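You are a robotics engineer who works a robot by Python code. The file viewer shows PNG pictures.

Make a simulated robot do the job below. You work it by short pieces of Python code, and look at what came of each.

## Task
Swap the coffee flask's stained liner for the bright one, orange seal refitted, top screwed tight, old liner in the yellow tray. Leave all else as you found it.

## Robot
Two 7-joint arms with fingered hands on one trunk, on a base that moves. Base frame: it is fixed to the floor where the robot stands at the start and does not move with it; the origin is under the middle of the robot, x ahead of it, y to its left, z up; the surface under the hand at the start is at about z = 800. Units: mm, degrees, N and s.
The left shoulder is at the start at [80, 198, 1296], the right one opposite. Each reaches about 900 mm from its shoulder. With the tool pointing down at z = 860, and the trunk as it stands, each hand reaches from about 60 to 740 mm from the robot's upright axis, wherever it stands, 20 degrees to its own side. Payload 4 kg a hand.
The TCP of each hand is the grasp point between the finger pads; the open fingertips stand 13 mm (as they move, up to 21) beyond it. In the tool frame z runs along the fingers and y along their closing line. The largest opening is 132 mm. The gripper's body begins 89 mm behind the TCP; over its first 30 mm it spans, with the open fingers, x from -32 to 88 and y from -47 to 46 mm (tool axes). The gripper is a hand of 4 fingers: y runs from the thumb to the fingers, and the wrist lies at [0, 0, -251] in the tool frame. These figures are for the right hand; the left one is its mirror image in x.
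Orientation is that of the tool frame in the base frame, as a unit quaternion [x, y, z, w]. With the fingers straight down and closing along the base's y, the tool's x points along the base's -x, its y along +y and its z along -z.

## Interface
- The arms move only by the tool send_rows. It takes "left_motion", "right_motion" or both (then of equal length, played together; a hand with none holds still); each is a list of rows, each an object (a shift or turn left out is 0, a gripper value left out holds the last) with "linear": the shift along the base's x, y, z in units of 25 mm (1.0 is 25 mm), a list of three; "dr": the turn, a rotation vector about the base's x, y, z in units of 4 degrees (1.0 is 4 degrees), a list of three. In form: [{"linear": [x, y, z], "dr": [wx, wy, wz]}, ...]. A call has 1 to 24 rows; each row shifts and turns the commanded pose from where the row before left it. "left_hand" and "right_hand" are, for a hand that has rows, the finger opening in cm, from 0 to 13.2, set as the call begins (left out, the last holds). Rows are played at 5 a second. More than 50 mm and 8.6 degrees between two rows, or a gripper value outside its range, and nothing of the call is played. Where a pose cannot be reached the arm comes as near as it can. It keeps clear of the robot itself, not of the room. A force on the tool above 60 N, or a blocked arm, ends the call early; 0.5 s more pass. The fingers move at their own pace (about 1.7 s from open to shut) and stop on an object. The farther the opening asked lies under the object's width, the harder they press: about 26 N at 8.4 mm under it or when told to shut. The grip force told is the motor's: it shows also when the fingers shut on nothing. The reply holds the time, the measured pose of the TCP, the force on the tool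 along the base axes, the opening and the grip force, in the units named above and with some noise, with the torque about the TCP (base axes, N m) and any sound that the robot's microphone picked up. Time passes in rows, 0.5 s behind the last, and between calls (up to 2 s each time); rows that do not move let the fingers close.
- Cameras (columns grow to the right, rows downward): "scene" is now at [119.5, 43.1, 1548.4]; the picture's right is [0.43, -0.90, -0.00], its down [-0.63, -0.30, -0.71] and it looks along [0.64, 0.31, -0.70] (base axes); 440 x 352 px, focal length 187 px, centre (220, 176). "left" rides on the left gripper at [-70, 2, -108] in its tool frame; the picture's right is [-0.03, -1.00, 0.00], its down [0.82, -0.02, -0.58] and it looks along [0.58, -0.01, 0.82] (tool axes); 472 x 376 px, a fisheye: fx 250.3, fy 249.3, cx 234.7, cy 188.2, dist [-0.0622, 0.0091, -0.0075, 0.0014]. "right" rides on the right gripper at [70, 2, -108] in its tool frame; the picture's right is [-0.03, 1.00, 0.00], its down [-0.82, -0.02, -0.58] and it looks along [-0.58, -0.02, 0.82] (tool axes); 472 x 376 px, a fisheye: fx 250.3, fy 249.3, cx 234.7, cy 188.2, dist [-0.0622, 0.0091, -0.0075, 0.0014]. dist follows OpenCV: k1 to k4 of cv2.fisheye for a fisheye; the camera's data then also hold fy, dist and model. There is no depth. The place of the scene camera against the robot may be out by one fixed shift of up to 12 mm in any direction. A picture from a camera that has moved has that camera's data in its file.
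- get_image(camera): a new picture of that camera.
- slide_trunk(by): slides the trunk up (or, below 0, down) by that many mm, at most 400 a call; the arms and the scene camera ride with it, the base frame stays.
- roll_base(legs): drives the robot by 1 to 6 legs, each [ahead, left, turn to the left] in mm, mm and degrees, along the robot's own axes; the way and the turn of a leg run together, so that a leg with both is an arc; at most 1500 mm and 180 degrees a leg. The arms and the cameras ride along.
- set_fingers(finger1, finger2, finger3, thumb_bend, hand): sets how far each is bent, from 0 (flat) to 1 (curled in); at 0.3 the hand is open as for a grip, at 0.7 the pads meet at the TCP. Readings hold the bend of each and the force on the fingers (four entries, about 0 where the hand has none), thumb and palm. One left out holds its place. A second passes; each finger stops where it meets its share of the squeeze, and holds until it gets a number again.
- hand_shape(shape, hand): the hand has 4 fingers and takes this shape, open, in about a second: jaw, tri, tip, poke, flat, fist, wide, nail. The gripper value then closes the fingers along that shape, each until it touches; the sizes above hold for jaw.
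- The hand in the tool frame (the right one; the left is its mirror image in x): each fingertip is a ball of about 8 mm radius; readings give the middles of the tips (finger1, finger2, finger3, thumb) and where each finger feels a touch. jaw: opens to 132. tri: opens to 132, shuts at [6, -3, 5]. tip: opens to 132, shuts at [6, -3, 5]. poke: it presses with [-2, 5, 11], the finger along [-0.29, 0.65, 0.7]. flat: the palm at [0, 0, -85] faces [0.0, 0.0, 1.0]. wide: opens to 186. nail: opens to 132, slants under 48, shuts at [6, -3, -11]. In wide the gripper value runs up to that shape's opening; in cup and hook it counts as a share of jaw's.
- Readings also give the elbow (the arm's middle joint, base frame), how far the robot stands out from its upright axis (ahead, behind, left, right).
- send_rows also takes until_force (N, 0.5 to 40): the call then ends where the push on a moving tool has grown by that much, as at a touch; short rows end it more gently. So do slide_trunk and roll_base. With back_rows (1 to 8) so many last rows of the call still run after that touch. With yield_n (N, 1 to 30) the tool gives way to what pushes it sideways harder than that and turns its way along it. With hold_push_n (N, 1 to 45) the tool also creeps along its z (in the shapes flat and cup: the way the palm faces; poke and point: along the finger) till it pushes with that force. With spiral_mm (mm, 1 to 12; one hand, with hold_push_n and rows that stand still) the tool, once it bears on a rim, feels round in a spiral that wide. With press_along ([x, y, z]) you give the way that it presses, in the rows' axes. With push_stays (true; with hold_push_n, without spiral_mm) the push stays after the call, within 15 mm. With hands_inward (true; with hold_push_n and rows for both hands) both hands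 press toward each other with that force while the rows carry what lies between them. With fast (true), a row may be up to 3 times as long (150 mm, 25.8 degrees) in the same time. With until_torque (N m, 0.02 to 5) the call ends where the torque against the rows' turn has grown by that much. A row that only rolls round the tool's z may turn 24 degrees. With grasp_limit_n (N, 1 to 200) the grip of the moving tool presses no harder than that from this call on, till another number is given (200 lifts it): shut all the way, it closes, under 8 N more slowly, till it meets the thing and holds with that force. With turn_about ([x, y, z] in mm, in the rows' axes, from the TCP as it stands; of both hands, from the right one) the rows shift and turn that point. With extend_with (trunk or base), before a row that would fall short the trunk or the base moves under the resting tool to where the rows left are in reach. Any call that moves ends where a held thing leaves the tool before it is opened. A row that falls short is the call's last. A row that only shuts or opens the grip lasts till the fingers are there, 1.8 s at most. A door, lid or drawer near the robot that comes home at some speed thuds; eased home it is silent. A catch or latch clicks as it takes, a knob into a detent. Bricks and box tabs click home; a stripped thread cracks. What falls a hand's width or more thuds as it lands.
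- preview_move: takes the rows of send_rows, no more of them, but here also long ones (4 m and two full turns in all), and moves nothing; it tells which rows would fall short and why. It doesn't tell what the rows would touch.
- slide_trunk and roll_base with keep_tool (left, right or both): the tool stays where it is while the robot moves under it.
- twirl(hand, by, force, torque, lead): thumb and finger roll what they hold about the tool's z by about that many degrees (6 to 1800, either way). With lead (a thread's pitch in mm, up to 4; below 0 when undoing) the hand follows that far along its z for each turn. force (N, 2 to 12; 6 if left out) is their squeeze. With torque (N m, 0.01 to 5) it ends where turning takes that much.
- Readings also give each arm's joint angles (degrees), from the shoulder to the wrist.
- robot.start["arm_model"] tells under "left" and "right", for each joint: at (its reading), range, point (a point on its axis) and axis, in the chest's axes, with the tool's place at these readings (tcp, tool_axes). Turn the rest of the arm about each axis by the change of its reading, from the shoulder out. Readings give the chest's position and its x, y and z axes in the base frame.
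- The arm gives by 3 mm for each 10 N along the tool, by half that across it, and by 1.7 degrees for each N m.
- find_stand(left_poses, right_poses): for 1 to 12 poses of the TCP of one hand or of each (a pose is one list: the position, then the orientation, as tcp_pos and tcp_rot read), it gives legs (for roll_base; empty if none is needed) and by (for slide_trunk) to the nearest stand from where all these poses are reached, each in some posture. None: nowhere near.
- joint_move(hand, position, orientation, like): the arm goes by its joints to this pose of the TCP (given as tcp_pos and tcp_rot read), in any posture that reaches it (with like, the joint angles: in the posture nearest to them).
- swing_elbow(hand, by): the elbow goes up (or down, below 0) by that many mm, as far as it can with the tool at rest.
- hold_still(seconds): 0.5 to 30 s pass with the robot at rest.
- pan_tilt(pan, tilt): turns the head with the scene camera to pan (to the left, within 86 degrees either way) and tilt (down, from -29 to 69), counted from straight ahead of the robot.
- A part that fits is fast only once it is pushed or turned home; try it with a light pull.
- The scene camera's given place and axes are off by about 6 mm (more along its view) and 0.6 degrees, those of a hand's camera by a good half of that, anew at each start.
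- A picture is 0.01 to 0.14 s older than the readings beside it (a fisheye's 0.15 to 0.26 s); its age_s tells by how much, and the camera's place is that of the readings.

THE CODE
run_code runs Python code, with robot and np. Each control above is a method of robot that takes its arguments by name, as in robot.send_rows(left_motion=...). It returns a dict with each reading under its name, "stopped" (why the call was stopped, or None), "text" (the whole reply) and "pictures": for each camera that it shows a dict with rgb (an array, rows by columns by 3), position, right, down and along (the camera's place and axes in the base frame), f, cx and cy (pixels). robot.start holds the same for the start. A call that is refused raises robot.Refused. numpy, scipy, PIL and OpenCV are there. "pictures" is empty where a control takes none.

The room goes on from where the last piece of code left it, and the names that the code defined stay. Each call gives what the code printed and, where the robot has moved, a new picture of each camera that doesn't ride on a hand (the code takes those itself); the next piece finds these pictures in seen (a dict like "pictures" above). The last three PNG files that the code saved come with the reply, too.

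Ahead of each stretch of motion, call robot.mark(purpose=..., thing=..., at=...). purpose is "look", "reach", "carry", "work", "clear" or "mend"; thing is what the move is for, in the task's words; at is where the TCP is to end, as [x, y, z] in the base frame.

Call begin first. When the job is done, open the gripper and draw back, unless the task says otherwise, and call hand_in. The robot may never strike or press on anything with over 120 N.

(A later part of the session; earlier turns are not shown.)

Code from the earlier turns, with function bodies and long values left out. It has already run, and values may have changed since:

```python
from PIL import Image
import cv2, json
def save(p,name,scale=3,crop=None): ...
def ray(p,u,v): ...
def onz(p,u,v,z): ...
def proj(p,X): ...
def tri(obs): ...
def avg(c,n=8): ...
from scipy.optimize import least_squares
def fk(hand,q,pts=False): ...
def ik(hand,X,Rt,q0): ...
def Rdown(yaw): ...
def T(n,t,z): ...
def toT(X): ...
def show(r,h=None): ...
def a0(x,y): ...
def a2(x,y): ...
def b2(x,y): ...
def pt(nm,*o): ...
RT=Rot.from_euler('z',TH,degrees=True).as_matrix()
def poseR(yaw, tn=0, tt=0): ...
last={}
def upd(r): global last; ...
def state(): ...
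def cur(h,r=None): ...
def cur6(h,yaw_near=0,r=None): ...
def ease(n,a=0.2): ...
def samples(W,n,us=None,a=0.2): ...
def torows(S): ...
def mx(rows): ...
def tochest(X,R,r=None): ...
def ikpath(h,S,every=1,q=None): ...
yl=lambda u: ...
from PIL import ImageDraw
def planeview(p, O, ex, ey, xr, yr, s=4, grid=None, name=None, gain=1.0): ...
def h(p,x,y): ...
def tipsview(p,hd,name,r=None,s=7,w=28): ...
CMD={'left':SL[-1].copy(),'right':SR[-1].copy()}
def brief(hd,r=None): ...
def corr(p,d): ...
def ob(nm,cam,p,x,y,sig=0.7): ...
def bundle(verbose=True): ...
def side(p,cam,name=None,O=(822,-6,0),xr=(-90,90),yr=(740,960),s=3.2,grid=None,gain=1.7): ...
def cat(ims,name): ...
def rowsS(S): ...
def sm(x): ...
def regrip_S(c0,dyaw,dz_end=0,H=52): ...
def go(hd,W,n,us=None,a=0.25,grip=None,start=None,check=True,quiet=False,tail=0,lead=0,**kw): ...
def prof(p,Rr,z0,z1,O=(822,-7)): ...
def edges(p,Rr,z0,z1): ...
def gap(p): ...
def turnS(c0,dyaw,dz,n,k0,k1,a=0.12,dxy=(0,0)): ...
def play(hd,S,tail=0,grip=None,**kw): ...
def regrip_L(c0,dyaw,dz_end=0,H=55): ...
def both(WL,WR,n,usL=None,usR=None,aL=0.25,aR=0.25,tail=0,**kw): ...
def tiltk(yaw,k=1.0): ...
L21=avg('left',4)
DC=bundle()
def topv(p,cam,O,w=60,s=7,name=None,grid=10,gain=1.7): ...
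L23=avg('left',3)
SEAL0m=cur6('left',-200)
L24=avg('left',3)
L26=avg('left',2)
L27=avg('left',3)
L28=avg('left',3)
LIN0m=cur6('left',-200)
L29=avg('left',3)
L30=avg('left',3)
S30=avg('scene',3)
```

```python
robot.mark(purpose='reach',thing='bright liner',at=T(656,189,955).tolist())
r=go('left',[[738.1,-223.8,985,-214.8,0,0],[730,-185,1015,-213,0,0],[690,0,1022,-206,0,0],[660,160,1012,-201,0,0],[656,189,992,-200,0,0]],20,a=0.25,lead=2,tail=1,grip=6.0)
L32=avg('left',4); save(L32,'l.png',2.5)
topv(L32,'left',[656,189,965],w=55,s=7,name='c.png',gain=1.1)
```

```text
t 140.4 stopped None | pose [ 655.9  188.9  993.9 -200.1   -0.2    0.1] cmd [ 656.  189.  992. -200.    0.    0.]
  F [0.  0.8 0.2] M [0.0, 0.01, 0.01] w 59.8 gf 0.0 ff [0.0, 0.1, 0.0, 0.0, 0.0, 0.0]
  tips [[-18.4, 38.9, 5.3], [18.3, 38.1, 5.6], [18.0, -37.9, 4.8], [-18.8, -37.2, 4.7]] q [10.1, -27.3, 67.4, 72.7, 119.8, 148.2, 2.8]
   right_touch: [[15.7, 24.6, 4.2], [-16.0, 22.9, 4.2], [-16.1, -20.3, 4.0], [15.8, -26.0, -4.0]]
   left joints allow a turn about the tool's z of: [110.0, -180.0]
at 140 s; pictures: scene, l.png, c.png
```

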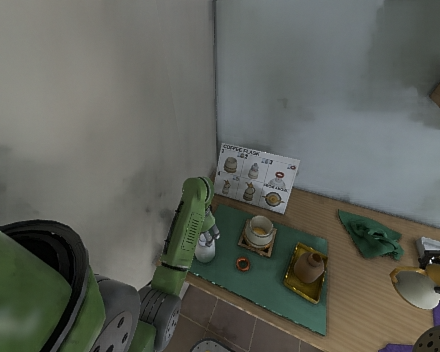

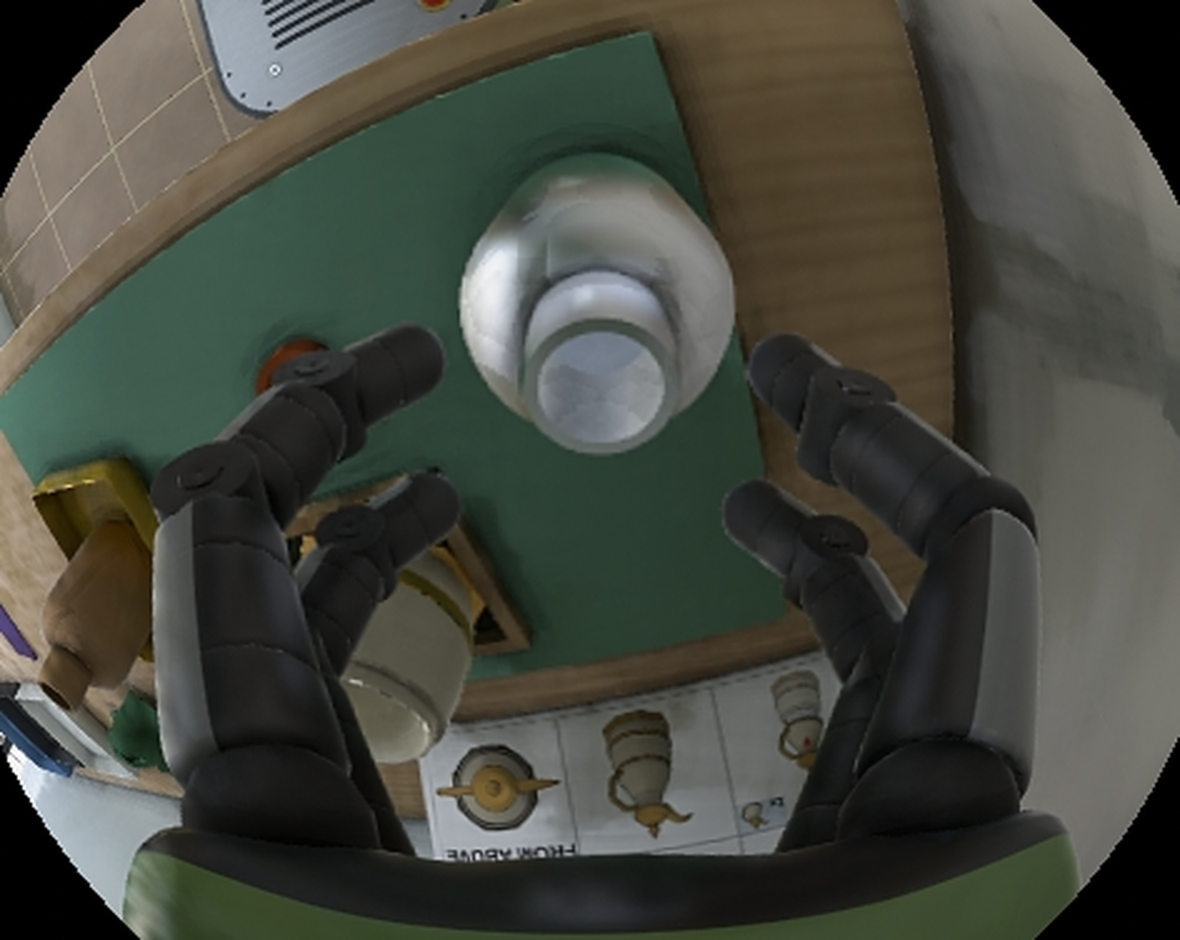

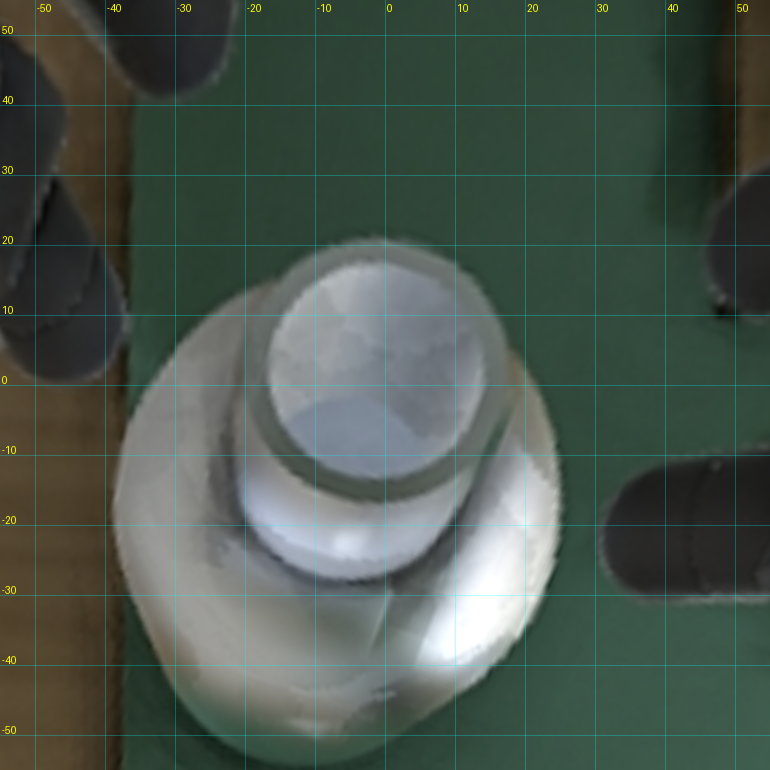

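```python
def est(p,cam,u,v,z): return toT(onz(corr(p,DC[cam]),u,v,z))
print('held old',est(L28,'left',110+381/3-.5,30+492/3-.5,982),LIN0m)
print('seal grip',est(L23,'left',110+379/3-.5,30+513/3-.5,982),SEAL0m)
print('new',est(L32,'left',601.5/2.5-.5,387/2.5-.5,966.5),cur6('left',-200))
def fitcirc(p,cam,O,r0,w=3.0,sign=None,angs=None,ch=None,plot=None):
    # radial edge search about O (table frame) in the horizontal plane, robust circle fit
    p=corr(p,DC[cam]); O=np.array(O,float); A=np.radians(np.arange(0,360,5.) if angs is None else np.array(angs,float)); rs=np.arange(r0-w,r0+w,.1)
    Pn=O+np.stack([np.outer(np.cos(A),rs),np.outer(np.sin(A),rs),np.zeros((len(A),len(rs)))],-1)
    uv=proj(p,Pn.reshape(-1,3)@RT.T).astype(np.float32)
    im=cv2.remap(p['rgb'].astype(np.float32),uv[:,0].reshape(len(A),-1),uv[:,1].reshape(len(A),-1),cv2.INTER_CUBIC)
    from scipy.ndimage import gaussian_filter1d
    g=gaussian_filter1d(im,3,axis=1,order=1,mode='nearest'); s=np.linalg.norm(g,axis=2) if sign is None else sign*g.sum(2)
    rr=rs[s.argmax(1)]; pts=np.c_[O[0]+rr*np.cos(A),O[1]+rr*np.sin(A)]
    f=least_squares(lambda x:np.hypot(*(pts-x[:2]).T)-x[2],[O[0],O[1],r0],loss='cauchy',f_scale=.3)
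    return np.round(f.x,2),np.median(np.abs(f.fun))
for nm,p,O in [('L21',L21,[820.6,-7.5,982]),('L23',L23,[821,-8,982]),('L27',L27,[822,-8.3,982]),('L28',L28,[821,-8,982]),('L32',L32,[657.6,190.5,966.5])]:
    print(nm,fitcirc(p,'left',O,15,2.2))
```

```text
held old [821.8  -8.6 982. ] [ 820.3   -6.1  971.9 -199.8    0.    -0.3]
seal grip [819.8  -7.5 982. ] [ 820.7   -7.3  966.  -200.1   -0.1    0.1]
new [656.5 190.8 966.5] [ 655.9  188.9  993.9 -200.1   -0.2    0.1]
L21 (array([821.5,  -7.6,  15. ]), np.float64(0.11847423745823082))
L23 (array([821. ,  -7.8,  14.9]), np.float64(0.05402859065308352))
L27 (array([822.3,  -8.4,  15.1]), np.float64(0.10879103263423318))
L28 (array([823. ,  -8.9,  15.1]), np.float64(0.15987377452895313))
L32 (array([657.2, 190.5,  15.2]), np.float64(0.07351744796412696))
at 140 s; pictures: none, as the robot has not moved
```

```python
r=go('left',[[656.2,191,955.7,-200,0,0]],5,a=0.5,grip=5.0)
r=go('left',[CMD['left']+[0,0,0.01,0,0,0]],6,grip=0,check=False,grasp_limit_n=16)
L33=avg('left',3); NEW0m=cur6('left',-200)
cat([Image.fromarray(p['rgb'].astype(np.uint8)).crop((110,30,360,290)).resize((750,780),Image.BICUBIC) for p in [L28,L33]],'c.png')
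print(fitcirc(L33,'left',[657.5,190,966.5],15,2.2))
```

```text
t 141.9 stopped None | pose [ 656.4  192.5  955.7 -200.1   -0.2    0.1] cmd [ 656.2  191.   955.7 -200.     0.     0. ]
  F [-0.3 -0.9  0.3] M [0.02, 0.01, 0.02] w 50.2 gf 0.0 ff [0.1, 0.0, 0.1, 0.0, 0.0, 0.1]
  tips [[-17.6, 33.7, 5.2], [18.1, 32.9, 5.5], [18.0, -33.1, 5.0], [-19.4, -33.0, 5.0]] q [10.4, -24.4, 57.9, 75.5, 126.0, 140.2, 8.7]
   right_touch: [[16.3, 24.5, 4.5], [-16.2, 22.9, 3.0], [-16.4, -21.6, 4.0], [15.4, -25.4, -4.3]]
   left joints allow a turn about the tool's z of: [180.0, -180.0]
t 144.8 stopped None | pose [ 656.5  192.5  955.2 -200.1   -0.2    0.1] cmd [ 656.2  191.   955.7 -200.     0.     0. ]
  F [ 0.1 -0.3  0. ] M [0.04, 0.0, -0.02] w 19.7 gf 11.4 ff [11.3, 9.8, 10.5, 0.1, 10.8, 0.1]
  tips [[-17.7, 18.1, 5.0], [18.3, 16.9, 4.6], [17.8, -15.1, 3.9], [-19.2, -16.8, 4.4]] q [10.4, -24.4, 57.8, 75.5, 126.1, 140.2, 8.7]
   left_mean force: [-0.15, 0.06, -0.04]
   left_touch: [[-13.9, 14.0, 4.4], [13.9, 13.7, 4.5], [14.4, -12.7, 5.7], [-14.4, -13.8, 5.9]]
   right_mean force: [0.01, -0.09, -1.68]
   right_touch: [[15.9, 24.1, 5.0], [-15.5, 22.9, 4.6], [-16.4, -21.8, 4.0], [15.8, -25.7, -3.8]]
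   left joints allow a turn about the tool's z of: [180.0, -180.0]
(array([656.9, 191.3,  15.2]), np.float64(0.09859886378475391))
at 145 s; pictures: scene, c.png
```

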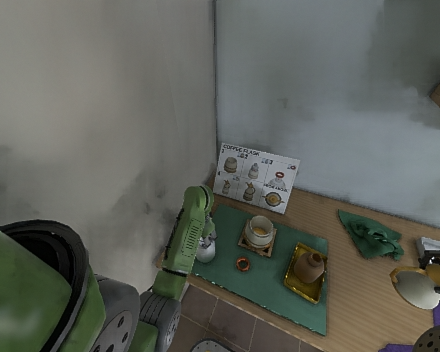

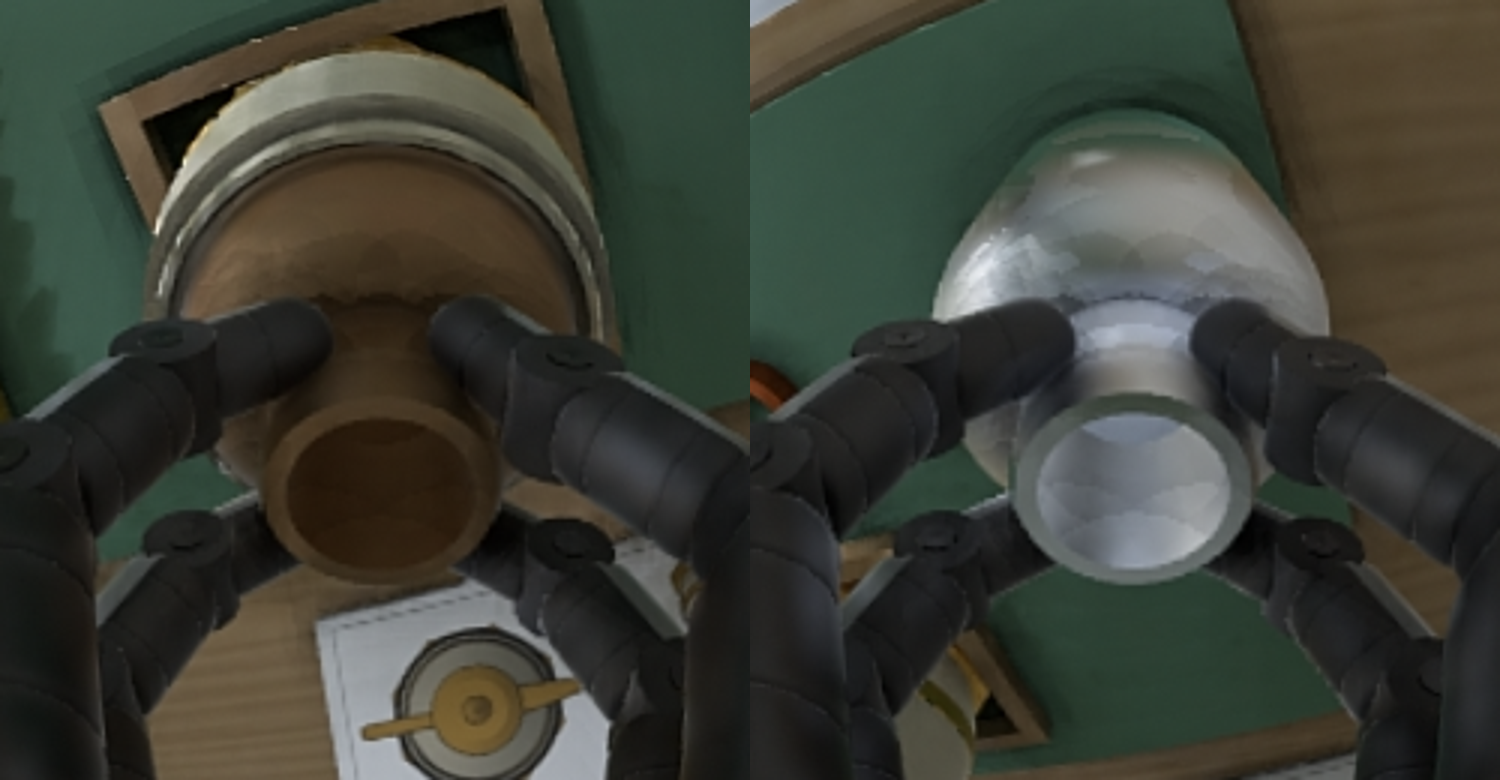

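```python
robot.mark(purpose='carry',thing='bright liner',at=T(821,-7,972).tolist())
r=go('left',[[657,190,990,-200,0,0],[690,152,1055,-200,0,0],[745,88,1104,-200,0,0],[805,11,1110,-200,0,0],[821.5,-7.2,1092,-200,0,0]],17,a=0.3,lead=1,tail=2)
L34=avg('left',4); save(L34,'l.png',2.5); S34=avg('scene',4); save(S34,'s.png',10,(230,180,310,270))
cat([topv(L34,'left',[821,-7,936],w=65,s=5,gain=1.3),topv(L27,'left',[821,-7,936],w=65,s=5,gain=1.5)],'c.png')
```

```text
t 150.1 stopped None | pose [ 821.8   -6.  1091.8 -200.1   -0.2    0.1] cmd [ 821.5   -7.2 1092.  -200.     0.     0. ]
  F [ 0.6 -0.5 -2.6] M [0.05, -0.02, 0.0] w 18.6 gf 16.0 ff [18.6, 19.0, 17.4, 0.0, 16.6, 0.0]
  tips [[-17.8, 15.6, 4.8], [18.0, 14.1, 3.7], [17.8, -15.1, 3.9], [-20.0, -15.1, 4.6]] q [-13.2, 27.2, 43.3, 45.3, 113.2, 156.0, 19.5]
   left_mean force: [0.08, -0.21, -2.09]
   left_touch: [[-13.6, 13.2, 5.4], [14.1, 12.4, 5.2], [13.8, -13.6, 6.3], [-16.6, -12.4, 4.5]]
   right_mean force: [-0.03, 0.16, -1.75]
   right_touch: [[16.5, 24.3, 5.2], [-16.7, 23.2, 4.1], [-16.7, -20.6, 4.1], [15.9, -26.3, -4.1]]
   left joints allow a turn about the tool's z of: [210.0, -160.0]
at 150 s; pictures: scene, l.png, s.png, c.png
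```

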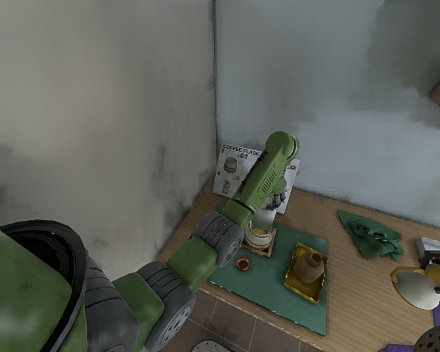

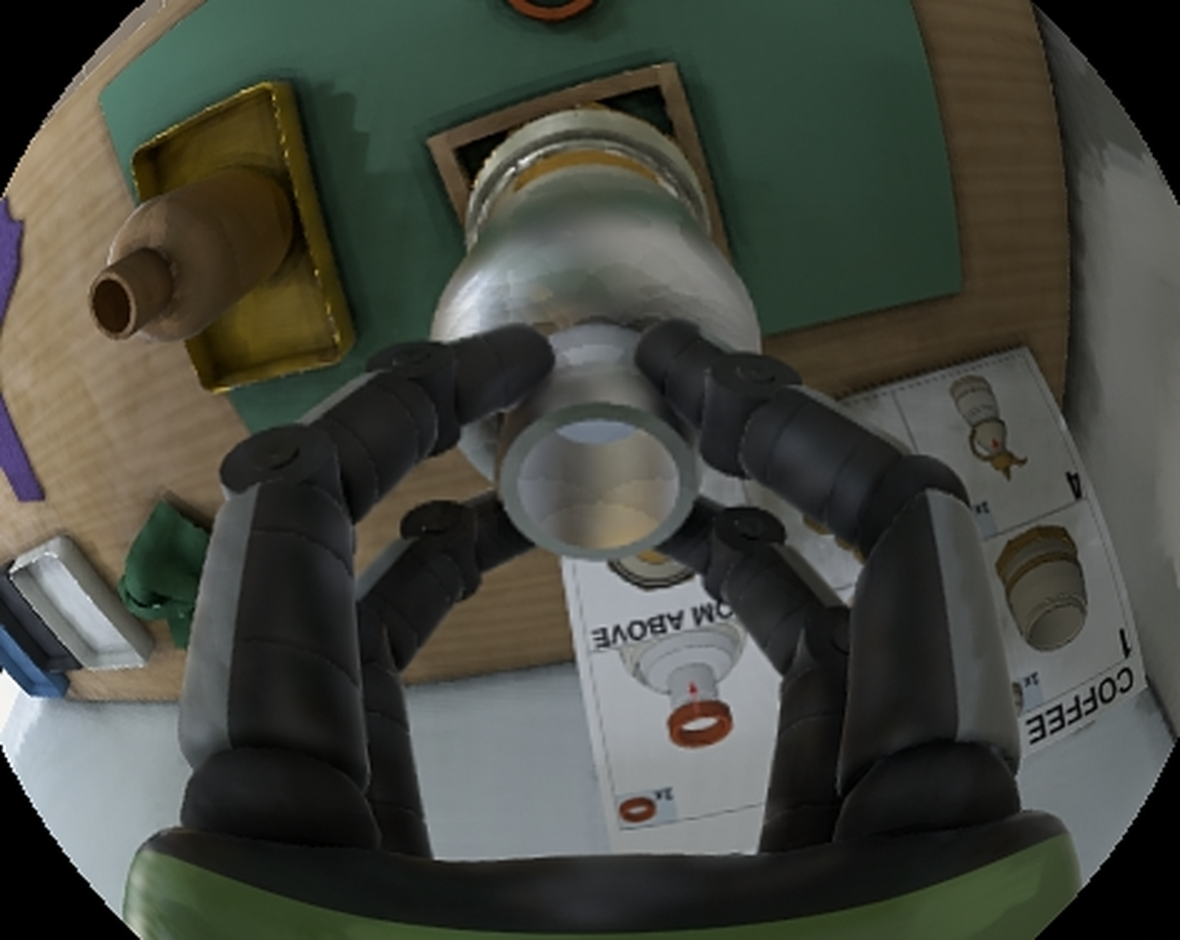

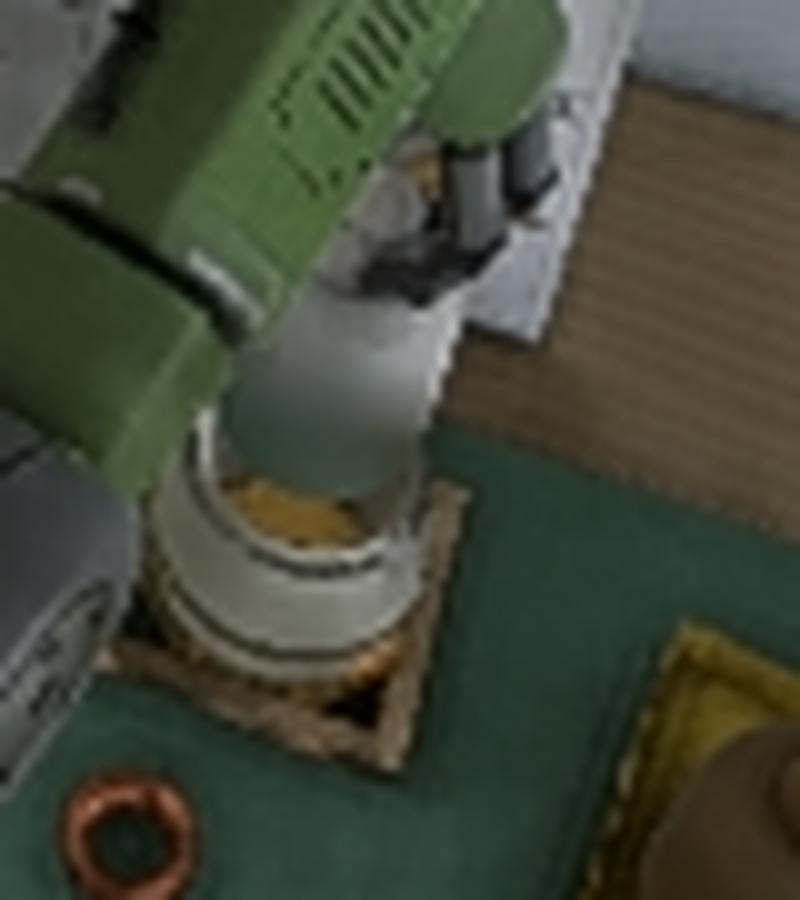

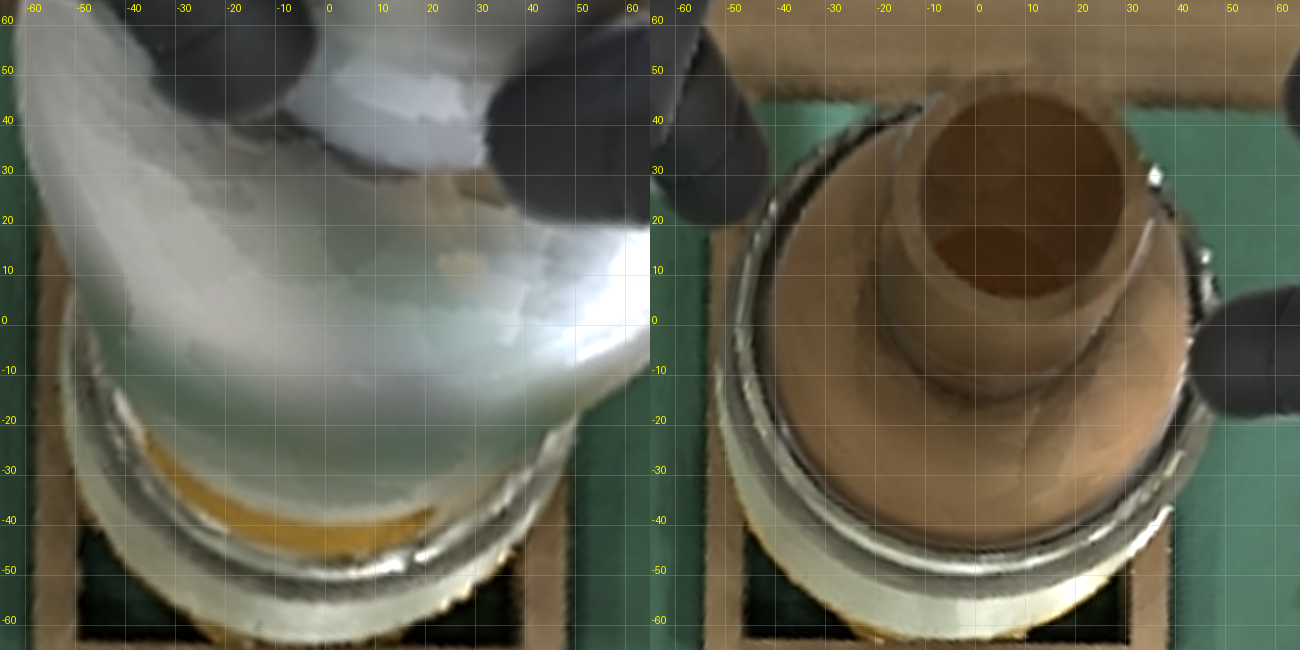

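```python
print('rim inner',fitcirc(L34,'left',[821,-7,936],46,2.5,angs=np.arange(125,212,3)))
print('collar L27',fitcirc(L27,'left',[821,-7,936],45.5,2,sign=1,angs=np.arange(60,260,3)))
print('liner bottom',fitcirc(L34,'left',[821.5,-7,957],42,3,angs=np.arange(125,210,3)))
def overlay(p,cam,circs,crop,s=6,gain=1.4):
    q=corr(p,DC[cam]); im=Image.fromarray(np.clip(p['rgb']*gain,0,255).astype(np.uint8)).crop(crop); im=im.resize((im.width*s,im.height*s),Image.BICUBIC); d=ImageDraw.Draw(im)
    a=np.linspace(0,2*np.pi,73)
    for (n,t,z,rad,col) in circs:
        uv=proj(q,np.c_[n+rad*np.cos(a),t+rad*np.sin(a),np.full_like(a,z)]@RT.T)
        for x,y in uv: x=(x+.5-crop[0])*s;y=(y+.5-crop[1])*s; d.ellipse([x-1.2,y-1.2,x+1.2,y+1.2],fill=col)
    return im
overlay(L34,'left',[(821,-7,936,45.8,'red'),(821.8,-6.5,957,43,'blue'),(821.8,-6.5,1045,43,'blue')],(160,30,320,160),s=7).save('c.png')
```

```text
rim inner (array([818. ,  -8.2,  44.5]), np.float64(0.5578900905611164))
collar L27 (array([820.4,  -7.6,  45.5]), np.float64(0.1065144101934905))
liner bottom (array([824.1,  -7.8,  45.2]), np.float64(0.1506613962374317))
at 150 s; pictures: c.png
```

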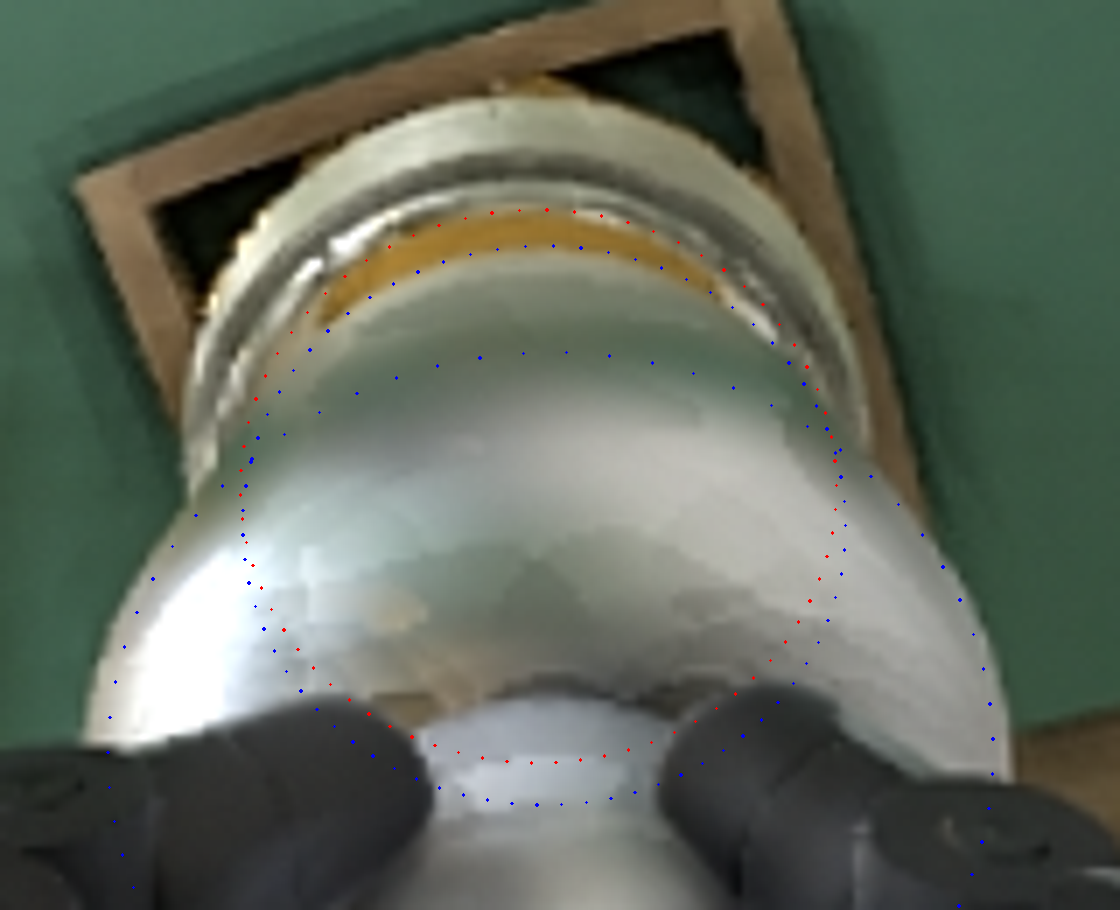

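```python
r=go('left',[[821.0,-7.4,1075,-200,0,0],[821.0,-7.4,965,-200,0,0]],24,a=0.05,until_force=5)
L35=avg('left',3)
cat([Image.fromarray(p['rgb'].astype(np.uint8)).crop((110,30,360,290)).resize((750,780),Image.BICUBIC) for p in [L28,L35]],'c.png')
```

```text
t 155.9 stopped stopped in row 24 (left hand): the force on the tool changed by as much as was asked; the commanded pose now lies on the row's line, as far along as the tool got | pose [ 821.2   -8.3  971.5 -200.1   -0.3    0.1] cmd [ 821.2   -8.3  971.5 -200.1   -0.3    0.1]
  F [-0.   0.1 -0.9] M [0.0, -0.02, 0.0] w 18.2 gf 16.0 ff [20.1, 20.8, 19.5, 0.1, 18.6, 0.0]
  tips [[-18.1, 16.3, 4.3], [18.5, 13.9, 3.3], [17.8, -15.1, 3.9], [-21.4, -14.0, 3.3]] q [-13.4, 28.5, 21.4, 53.2, 133.5, 129.4, 40.0]
   left_touch: [[-14.5, 12.6, 5.3], [13.8, 11.9, 4.9], [14.1, -13.0, 6.0], [-16.7, -12.7, 4.1]]
   right_touch: [[15.6, 24.5, 3.8], [-15.6, 22.3, 4.3], [-15.7, -21.6, 3.8], [16.1, -26.0, -4.1]]
   left joints allow a turn about the tool's z of: [220.0, -130.0]
   stopped in row 24 (left hand): the force on the tool changed by as much as was asked; the commanded pose now lies on the row's line, as far along as the tool got
at 156 s; pictures: scene, c.png
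```

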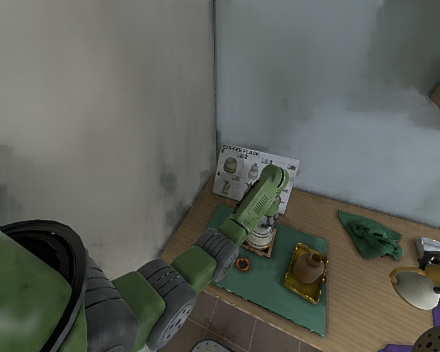

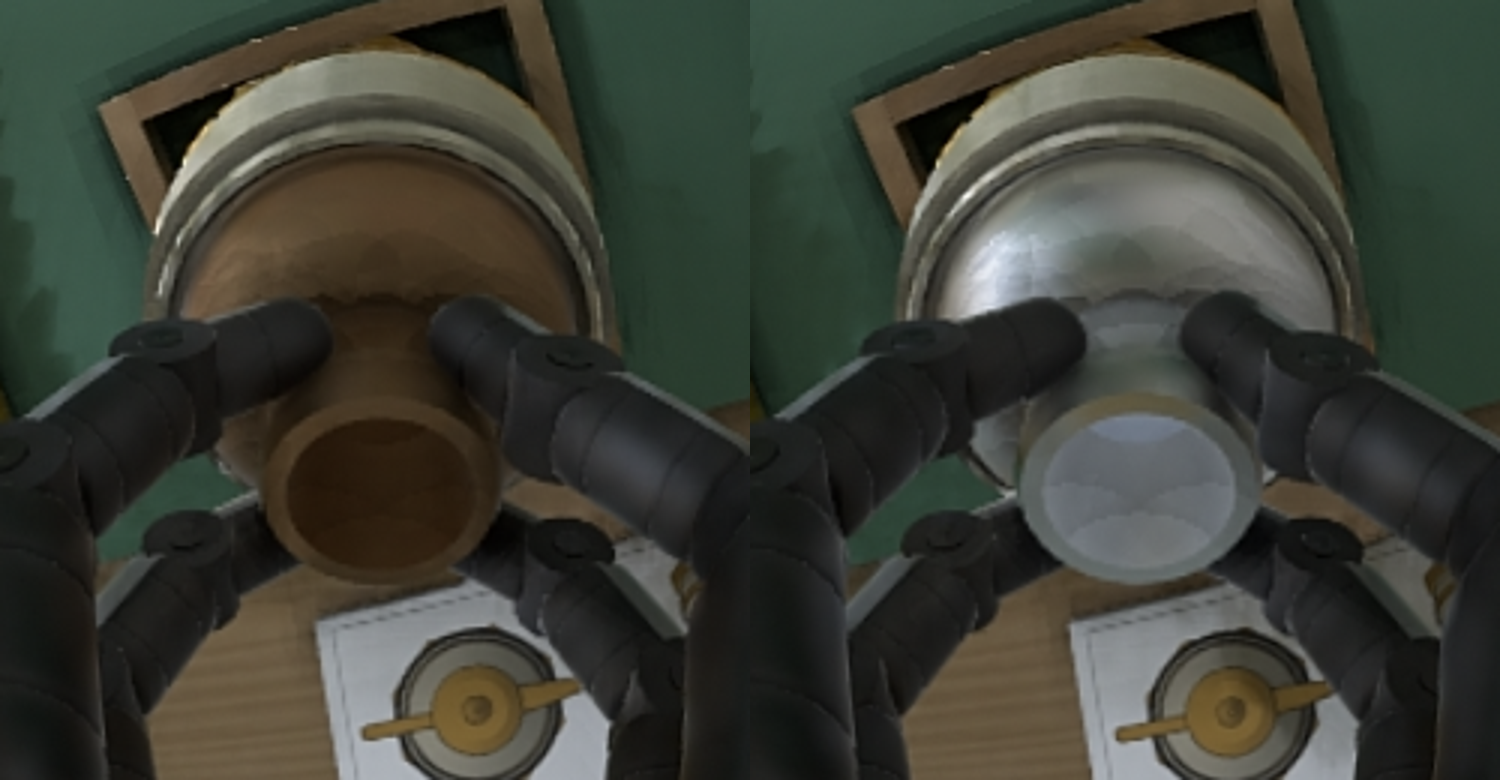

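```python
robot.mark(purpose='reach',thing='orange seal',at=T(675,20.3,832).tolist())
c=CMD['left']
r=go('left',[[c[0],c[1],1000,-200,0,0],[790,-1,1017,-198,0,0],[712,13,985,-193,0,0],[677,19.6,905,-190,0,0],[675,20,856,-190,0,0]],16,a=0.3,lead=2,tail=1,grip=6.2)
L36=avg('left',3); save(L36,'l.png',2)
print(fitcirc(L36,'left',[675,20,830],27,3,angs=list(range(-60,61,5))))
cat([topv(L36,'left',[675,20,830],w=45,s=6),topv(L26,'left',[675,20,830],w=45,s=6)],'c.png')
```

```text
t 160.8 stopped None | pose [ 672.3   21.9  856.6 -189.7    0.1   -0. ] cmd [ 675.   20.  856. -190.    0.    0.]
  F [ 0.3  0.2 -0.2] M [-0.01, 0.02, -0.01] w 62.3 gf 0.0 ff [0.1, 0.0, 0.0, 0.0, 0.1, 0.0]
  tips [[-18.1, 39.4, 4.8], [17.6, 39.1, 4.9], [18.0, -40.4, 4.6], [-18.8, -38.9, 5.1]] q [-15.8, -1.8, 19.9, 79.7, 138.5, 121.0, 57.9]
   right_touch: [[15.9, 23.5, 4.0], [-16.0, 23.0, 4.1], [-16.6, -21.0, 3.4], [15.5, -26.2, -4.4]]
   left joints allow a turn about the tool's z of: [230.0, -110.0]
(array([674.7,  20.3,  27.5]), np.float64(0.10678873225261754))
at 161 s; pictures: scene, l.png, c.png
```

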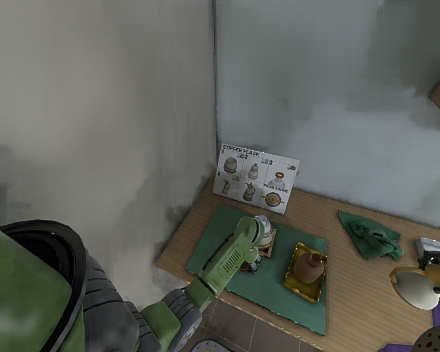

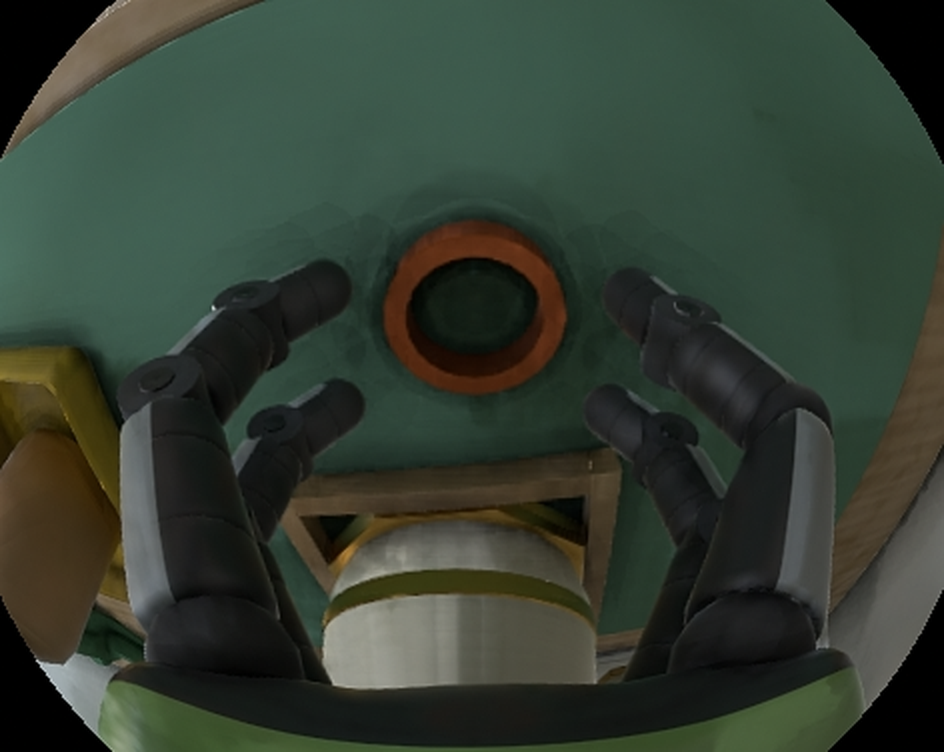

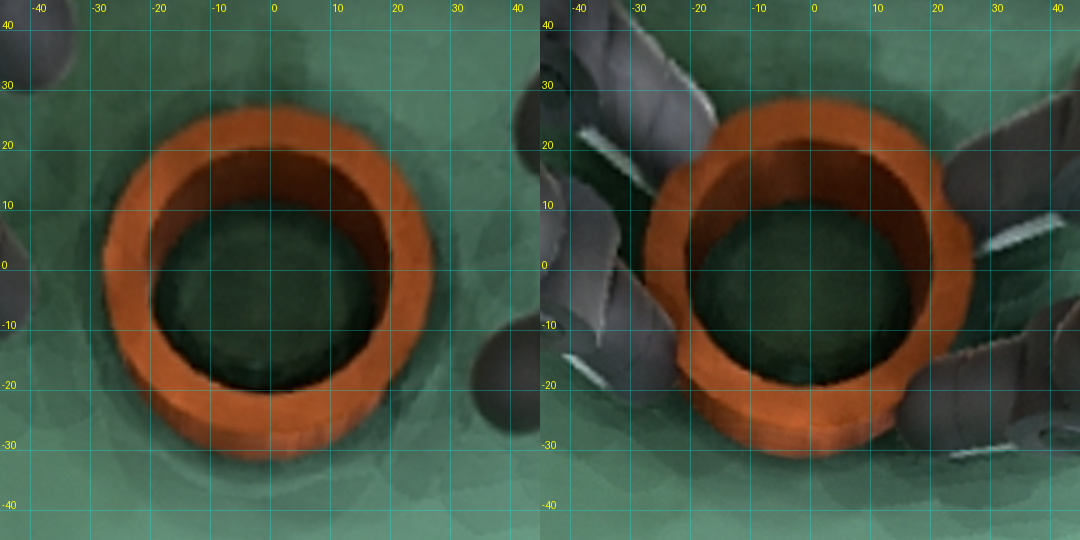

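```python
r=go('left',[[676.4,18.6,831.7,-190,0,0]],4,a=0.5,check=False)
r=go('left',[CMD['left']+[0,0,0.01,0,0,0]],5,grip=0,check=False,grasp_limit_n=12)
L37=avg('left',2)
ok=35<last['left_gripper_width']<44
if ok:
    robot.mark(purpose='carry',thing='orange seal',at=T(821,-7.5,966).tolist())
    r=go('left',[[676.5,18.6,862,-190,0,0],[685,18,930,-191,0,0],[735,9,1010,-194,0,0],[800,-4,1022,-199,0,0],[821.2,-7.5,1006,-200,0,0]],17,a=0.3,tail=2)
    L38=avg('left',4)
    cat([Image.fromarray(np.clip(p['rgb']*1.3,0,255).astype(np.uint8)).crop((150,70,330,260)).resize((720,760),Image.BICUBIC) for p in [L24,L38]],'c.png')
```

```text
t 162.9 stopped None | pose [ 675.3   19.7  831.5 -189.7    0.1   -0. ] cmd [ 676.4   18.6  831.7 -190.     0.     0. ]
  F [-0.2  1.1 -0.6] M [0.03, 0.02, 0.0] w 62.3 gf 0.0 ff [0.0, 0.0, 0.0, 0.0, 0.1, 0.1]
  tips [[-18.1, 39.4, 4.8], [17.6, 39.1, 4.9], [18.0, -40.4, 4.6], [-18.8, -38.9, 5.1]] q [-15.8, 0.4, 16.6, 76.6, 142.0, 114.7, 61.3]
   right_touch: [[16.9, 24.0, 4.0], [-16.0, 23.6, 3.8], [-16.7, -21.0, 3.9], [16.2, -26.3, -3.6]]
   left joints allow a turn about the tool's z of: [240.0, -110.0]
t 165.2 stopped None | pose [ 675.3   19.7  831.5 -189.7    0.1   -0. ] cmd [ 676.4   18.6  831.7 -190.     0.     0. ]
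  F [ 0.1  0.3 -0.2] M [-0.01, 0.03, 0.0] w 37.7 gf 8.6 ff [7.5, 6.2, 6.4, 0.1, 6.9, 0.1]
  tips [[-18.1, 27.6, 4.4], [18.5, 26.2, 4.7], [18.7, -24.5, 5.1], [-19.8, -26.0, 5.1]] q [-15.8, 0.4, 16.6, 76.7, 142.0, 114.7, 61.3]
   left_mean force: [-0.22, 0.1, 0.05]
   left_touch: [[-14.8, 22.4, 4.7], [14.9, 21.9, 5.5], [15.2, -20.0, 4.4], [-15.6, -21.5, 4.6]]
   right_mean force: [0.03, -0.09, -1.44]
   right_touch: [[16.2, 24.6, 3.9], [-15.1, 22.9, 4.2], [-16.2, -20.9, 3.7], [15.2, -25.2, -4.3]]
   left joints allow a turn about the tool's z of: [240.0, -110.0]
t 169.5 stopped None | pose [ 820.2   -7.6 1004.3 -199.9    0.5   -0.1] cmd [ 821.2   -7.5 1006.  -200.     0.     0. ]
  F [ 0.2  0.  -0.3] M [0.0, -0.01, -0.01] w 38.2 gf 8.3 ff [8.8, 7.8, 8.7, 0.0, 8.3, 0.1]
  tips [[-18.1, 27.6, 4.4], [18.5, 26.2, 4.7], [18.7, -24.5, 5.1], [-19.8, -26.0, 5.1]] q [-13.7, 27.6, 26.3, 53.1, 128.3, 136.2, 35.8]
   left_mean force: [0.25, 0.24, -0.38]
   left_touch: [[-15.9, 23.0, 4.2], [14.5, 21.1, 4.8], [16.1, -20.0, 5.2], [-16.5, -22.7, 4.5]]
   right_mean force: [-0.02, -0.22, -1.66]
   right_touch: [[15.5, 23.8, 4.4], [-15.3, 22.2, 3.6], [-15.9, -21.0, 4.4], [15.3, -25.6, -4.6]]
   left joints allow a turn about the tool's z of: [220.0, -140.0]
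at 169 s; pictures: scene, c.png
```

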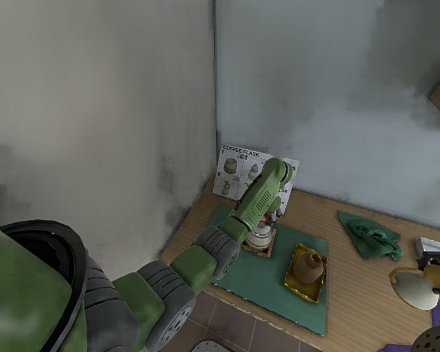

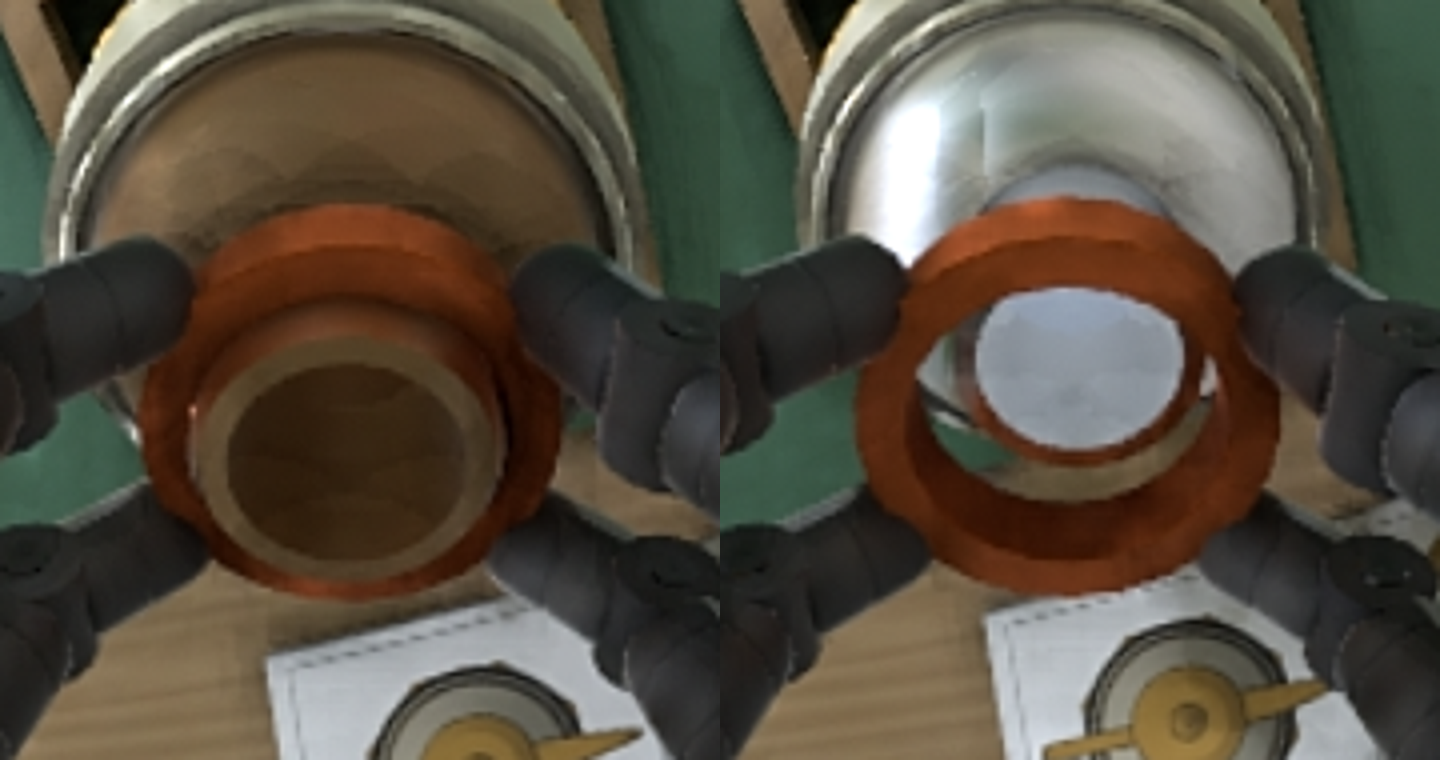

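```python
cam=toT(corr(L38,DC['left'])['position']); print(cam)
m,e=fitcirc(L38,'left',[822,-5.5,982],15,2.5,sign=-1,angs=np.arange(-135,96,4)); print('mouth',m,e)
s1,e=fitcirc(L38,'left',[820.5,-7.5,1002.8],27.2,2.5,angs=list(range(-45,15,3))+list(range(62,85,3))+list(range(-120,-92,3))); print('seal outer top',s1,e)
s2,e=fitcirc(L38,'left',[820.5,-7.5,1002.8],20.2,2.0,angs=np.arange(0,360,5)); print('seal inner top',s2,e)
s3,e=fitcirc(L38,'left',[820.5,-7.5,988.3],20.2,2.0,angs=np.arange(-75,35,4)); print('seal inner bottom',s3,e)
print('ref on mat',fitcirc(L36,'left',[674.7,20.3,830],20.2,2.0),fitcirc(L36,'left',[674.7,20.3,815.5],20.2,2.0,angs=np.arange(-65,45,4)))
overlay(L38,'left',[(m[0],m[1],982,15.1,'red'),(m[0],m[1],982,19,'red'),(s2[0],s2[1],1002.8,20.2,'blue'),(s2[0],s2[1],988.3,20.2,'cyan'),(s2[0],s2[1],988.3,27.2,'cyan')],(170,100,305,230),s=8).save('c.png')
```

```text
[ 753.7   11.2 1109.3]
mouth [821.3  -7.   15.1] 0.08544299647995057
seal outer top [820.1  -8.7  27.3] 0.13367228913886642
seal inner top [819.9  -8.7  20.6] 0.19626541778311335
seal inner bottom [820.4  -8.5  20.8] 0.11950183381610735
ref on mat (array([674.9,  20.3,  20.6]), np.float64(0.0864814949793331)) (array([674.4,  20.7,  21.4]), np.float64(0.09432234846539522))
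at 169 s; pictures: c.png
```

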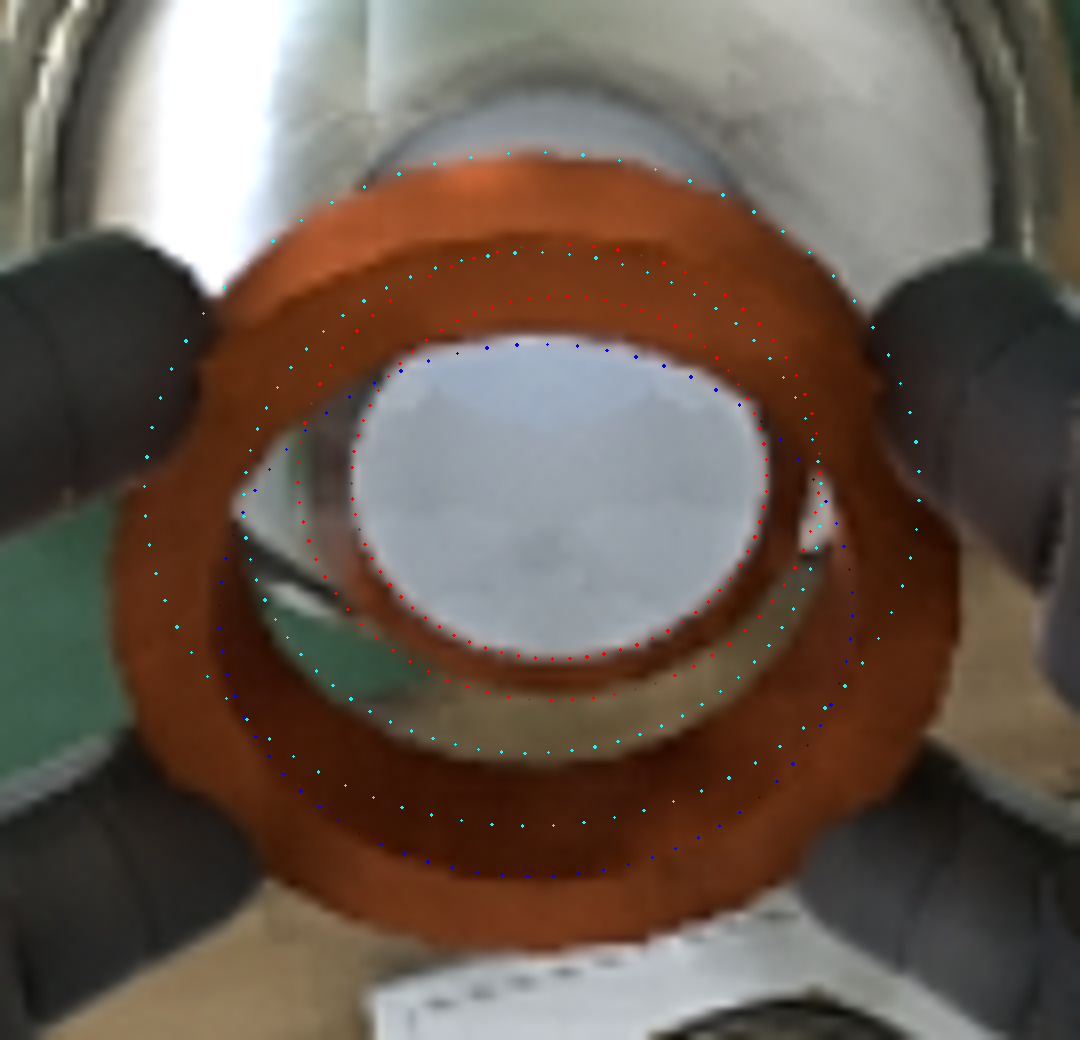

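```python
c=CMD['left']+[1.1,1.5,0,0,0,0]
r=go('left',[c+[0,0,-3,0,0,0],[c[0],c[1],958,-200,0,0]],14,a=0.05,us=[0,.12,1],until_force=5)
L39=avg('left',3)
cat([Image.fromarray(p['rgb'].astype(np.uint8)).crop((110,30,360,290)).resize((750,780),Image.BICUBIC) for p in [L23,L39]],'c.png')
```

```text
t 172.9 stopped stopped in row 14 (left hand): the force on the tool changed by as much as was asked; the commanded pose now lies on the row's line, as far along as the tool got | pose [ 823.7   -5.9  964.9 -199.9    0.5    0. ] cmd [ 823.7   -5.9  964.9 -199.9    0.5    0. ]
  F [-0.3 -0.5  1.2] M [-0.01, 0.04, -0.01] w 38.2 gf 10.3 ff [10.8, 9.3, 9.5, 0.0, 9.8, 0.1]
  tips [[-17.8, 27.1, 5.6], [17.9, 25.5, 3.5], [18.7, -24.5, 5.1], [-19.8, -26.0, 5.1]] q [-13.4, 29.2, 19.7, 52.6, 134.5, 126.9, 41.7]
   left_touch: [[-16.1, 22.3, 4.4], [14.6, 20.5, 4.6], [16.5, -20.0, 5.4], [-15.3, -22.3, 5.4]]
   right_touch: [[15.8, 24.4, 4.0], [-15.9, 23.0, 4.5], [-15.9, -20.8, 4.5], [15.5, -25.4, -3.2]]
   left joints allow a turn about the tool's z of: [220.0, -130.0]
   stopped in row 14 (left hand): the force on the tool changed by as much as was asked; the commanded pose now lies on the row's line, as far along as the tool got
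at 173 s; pictures: scene, c.png
```

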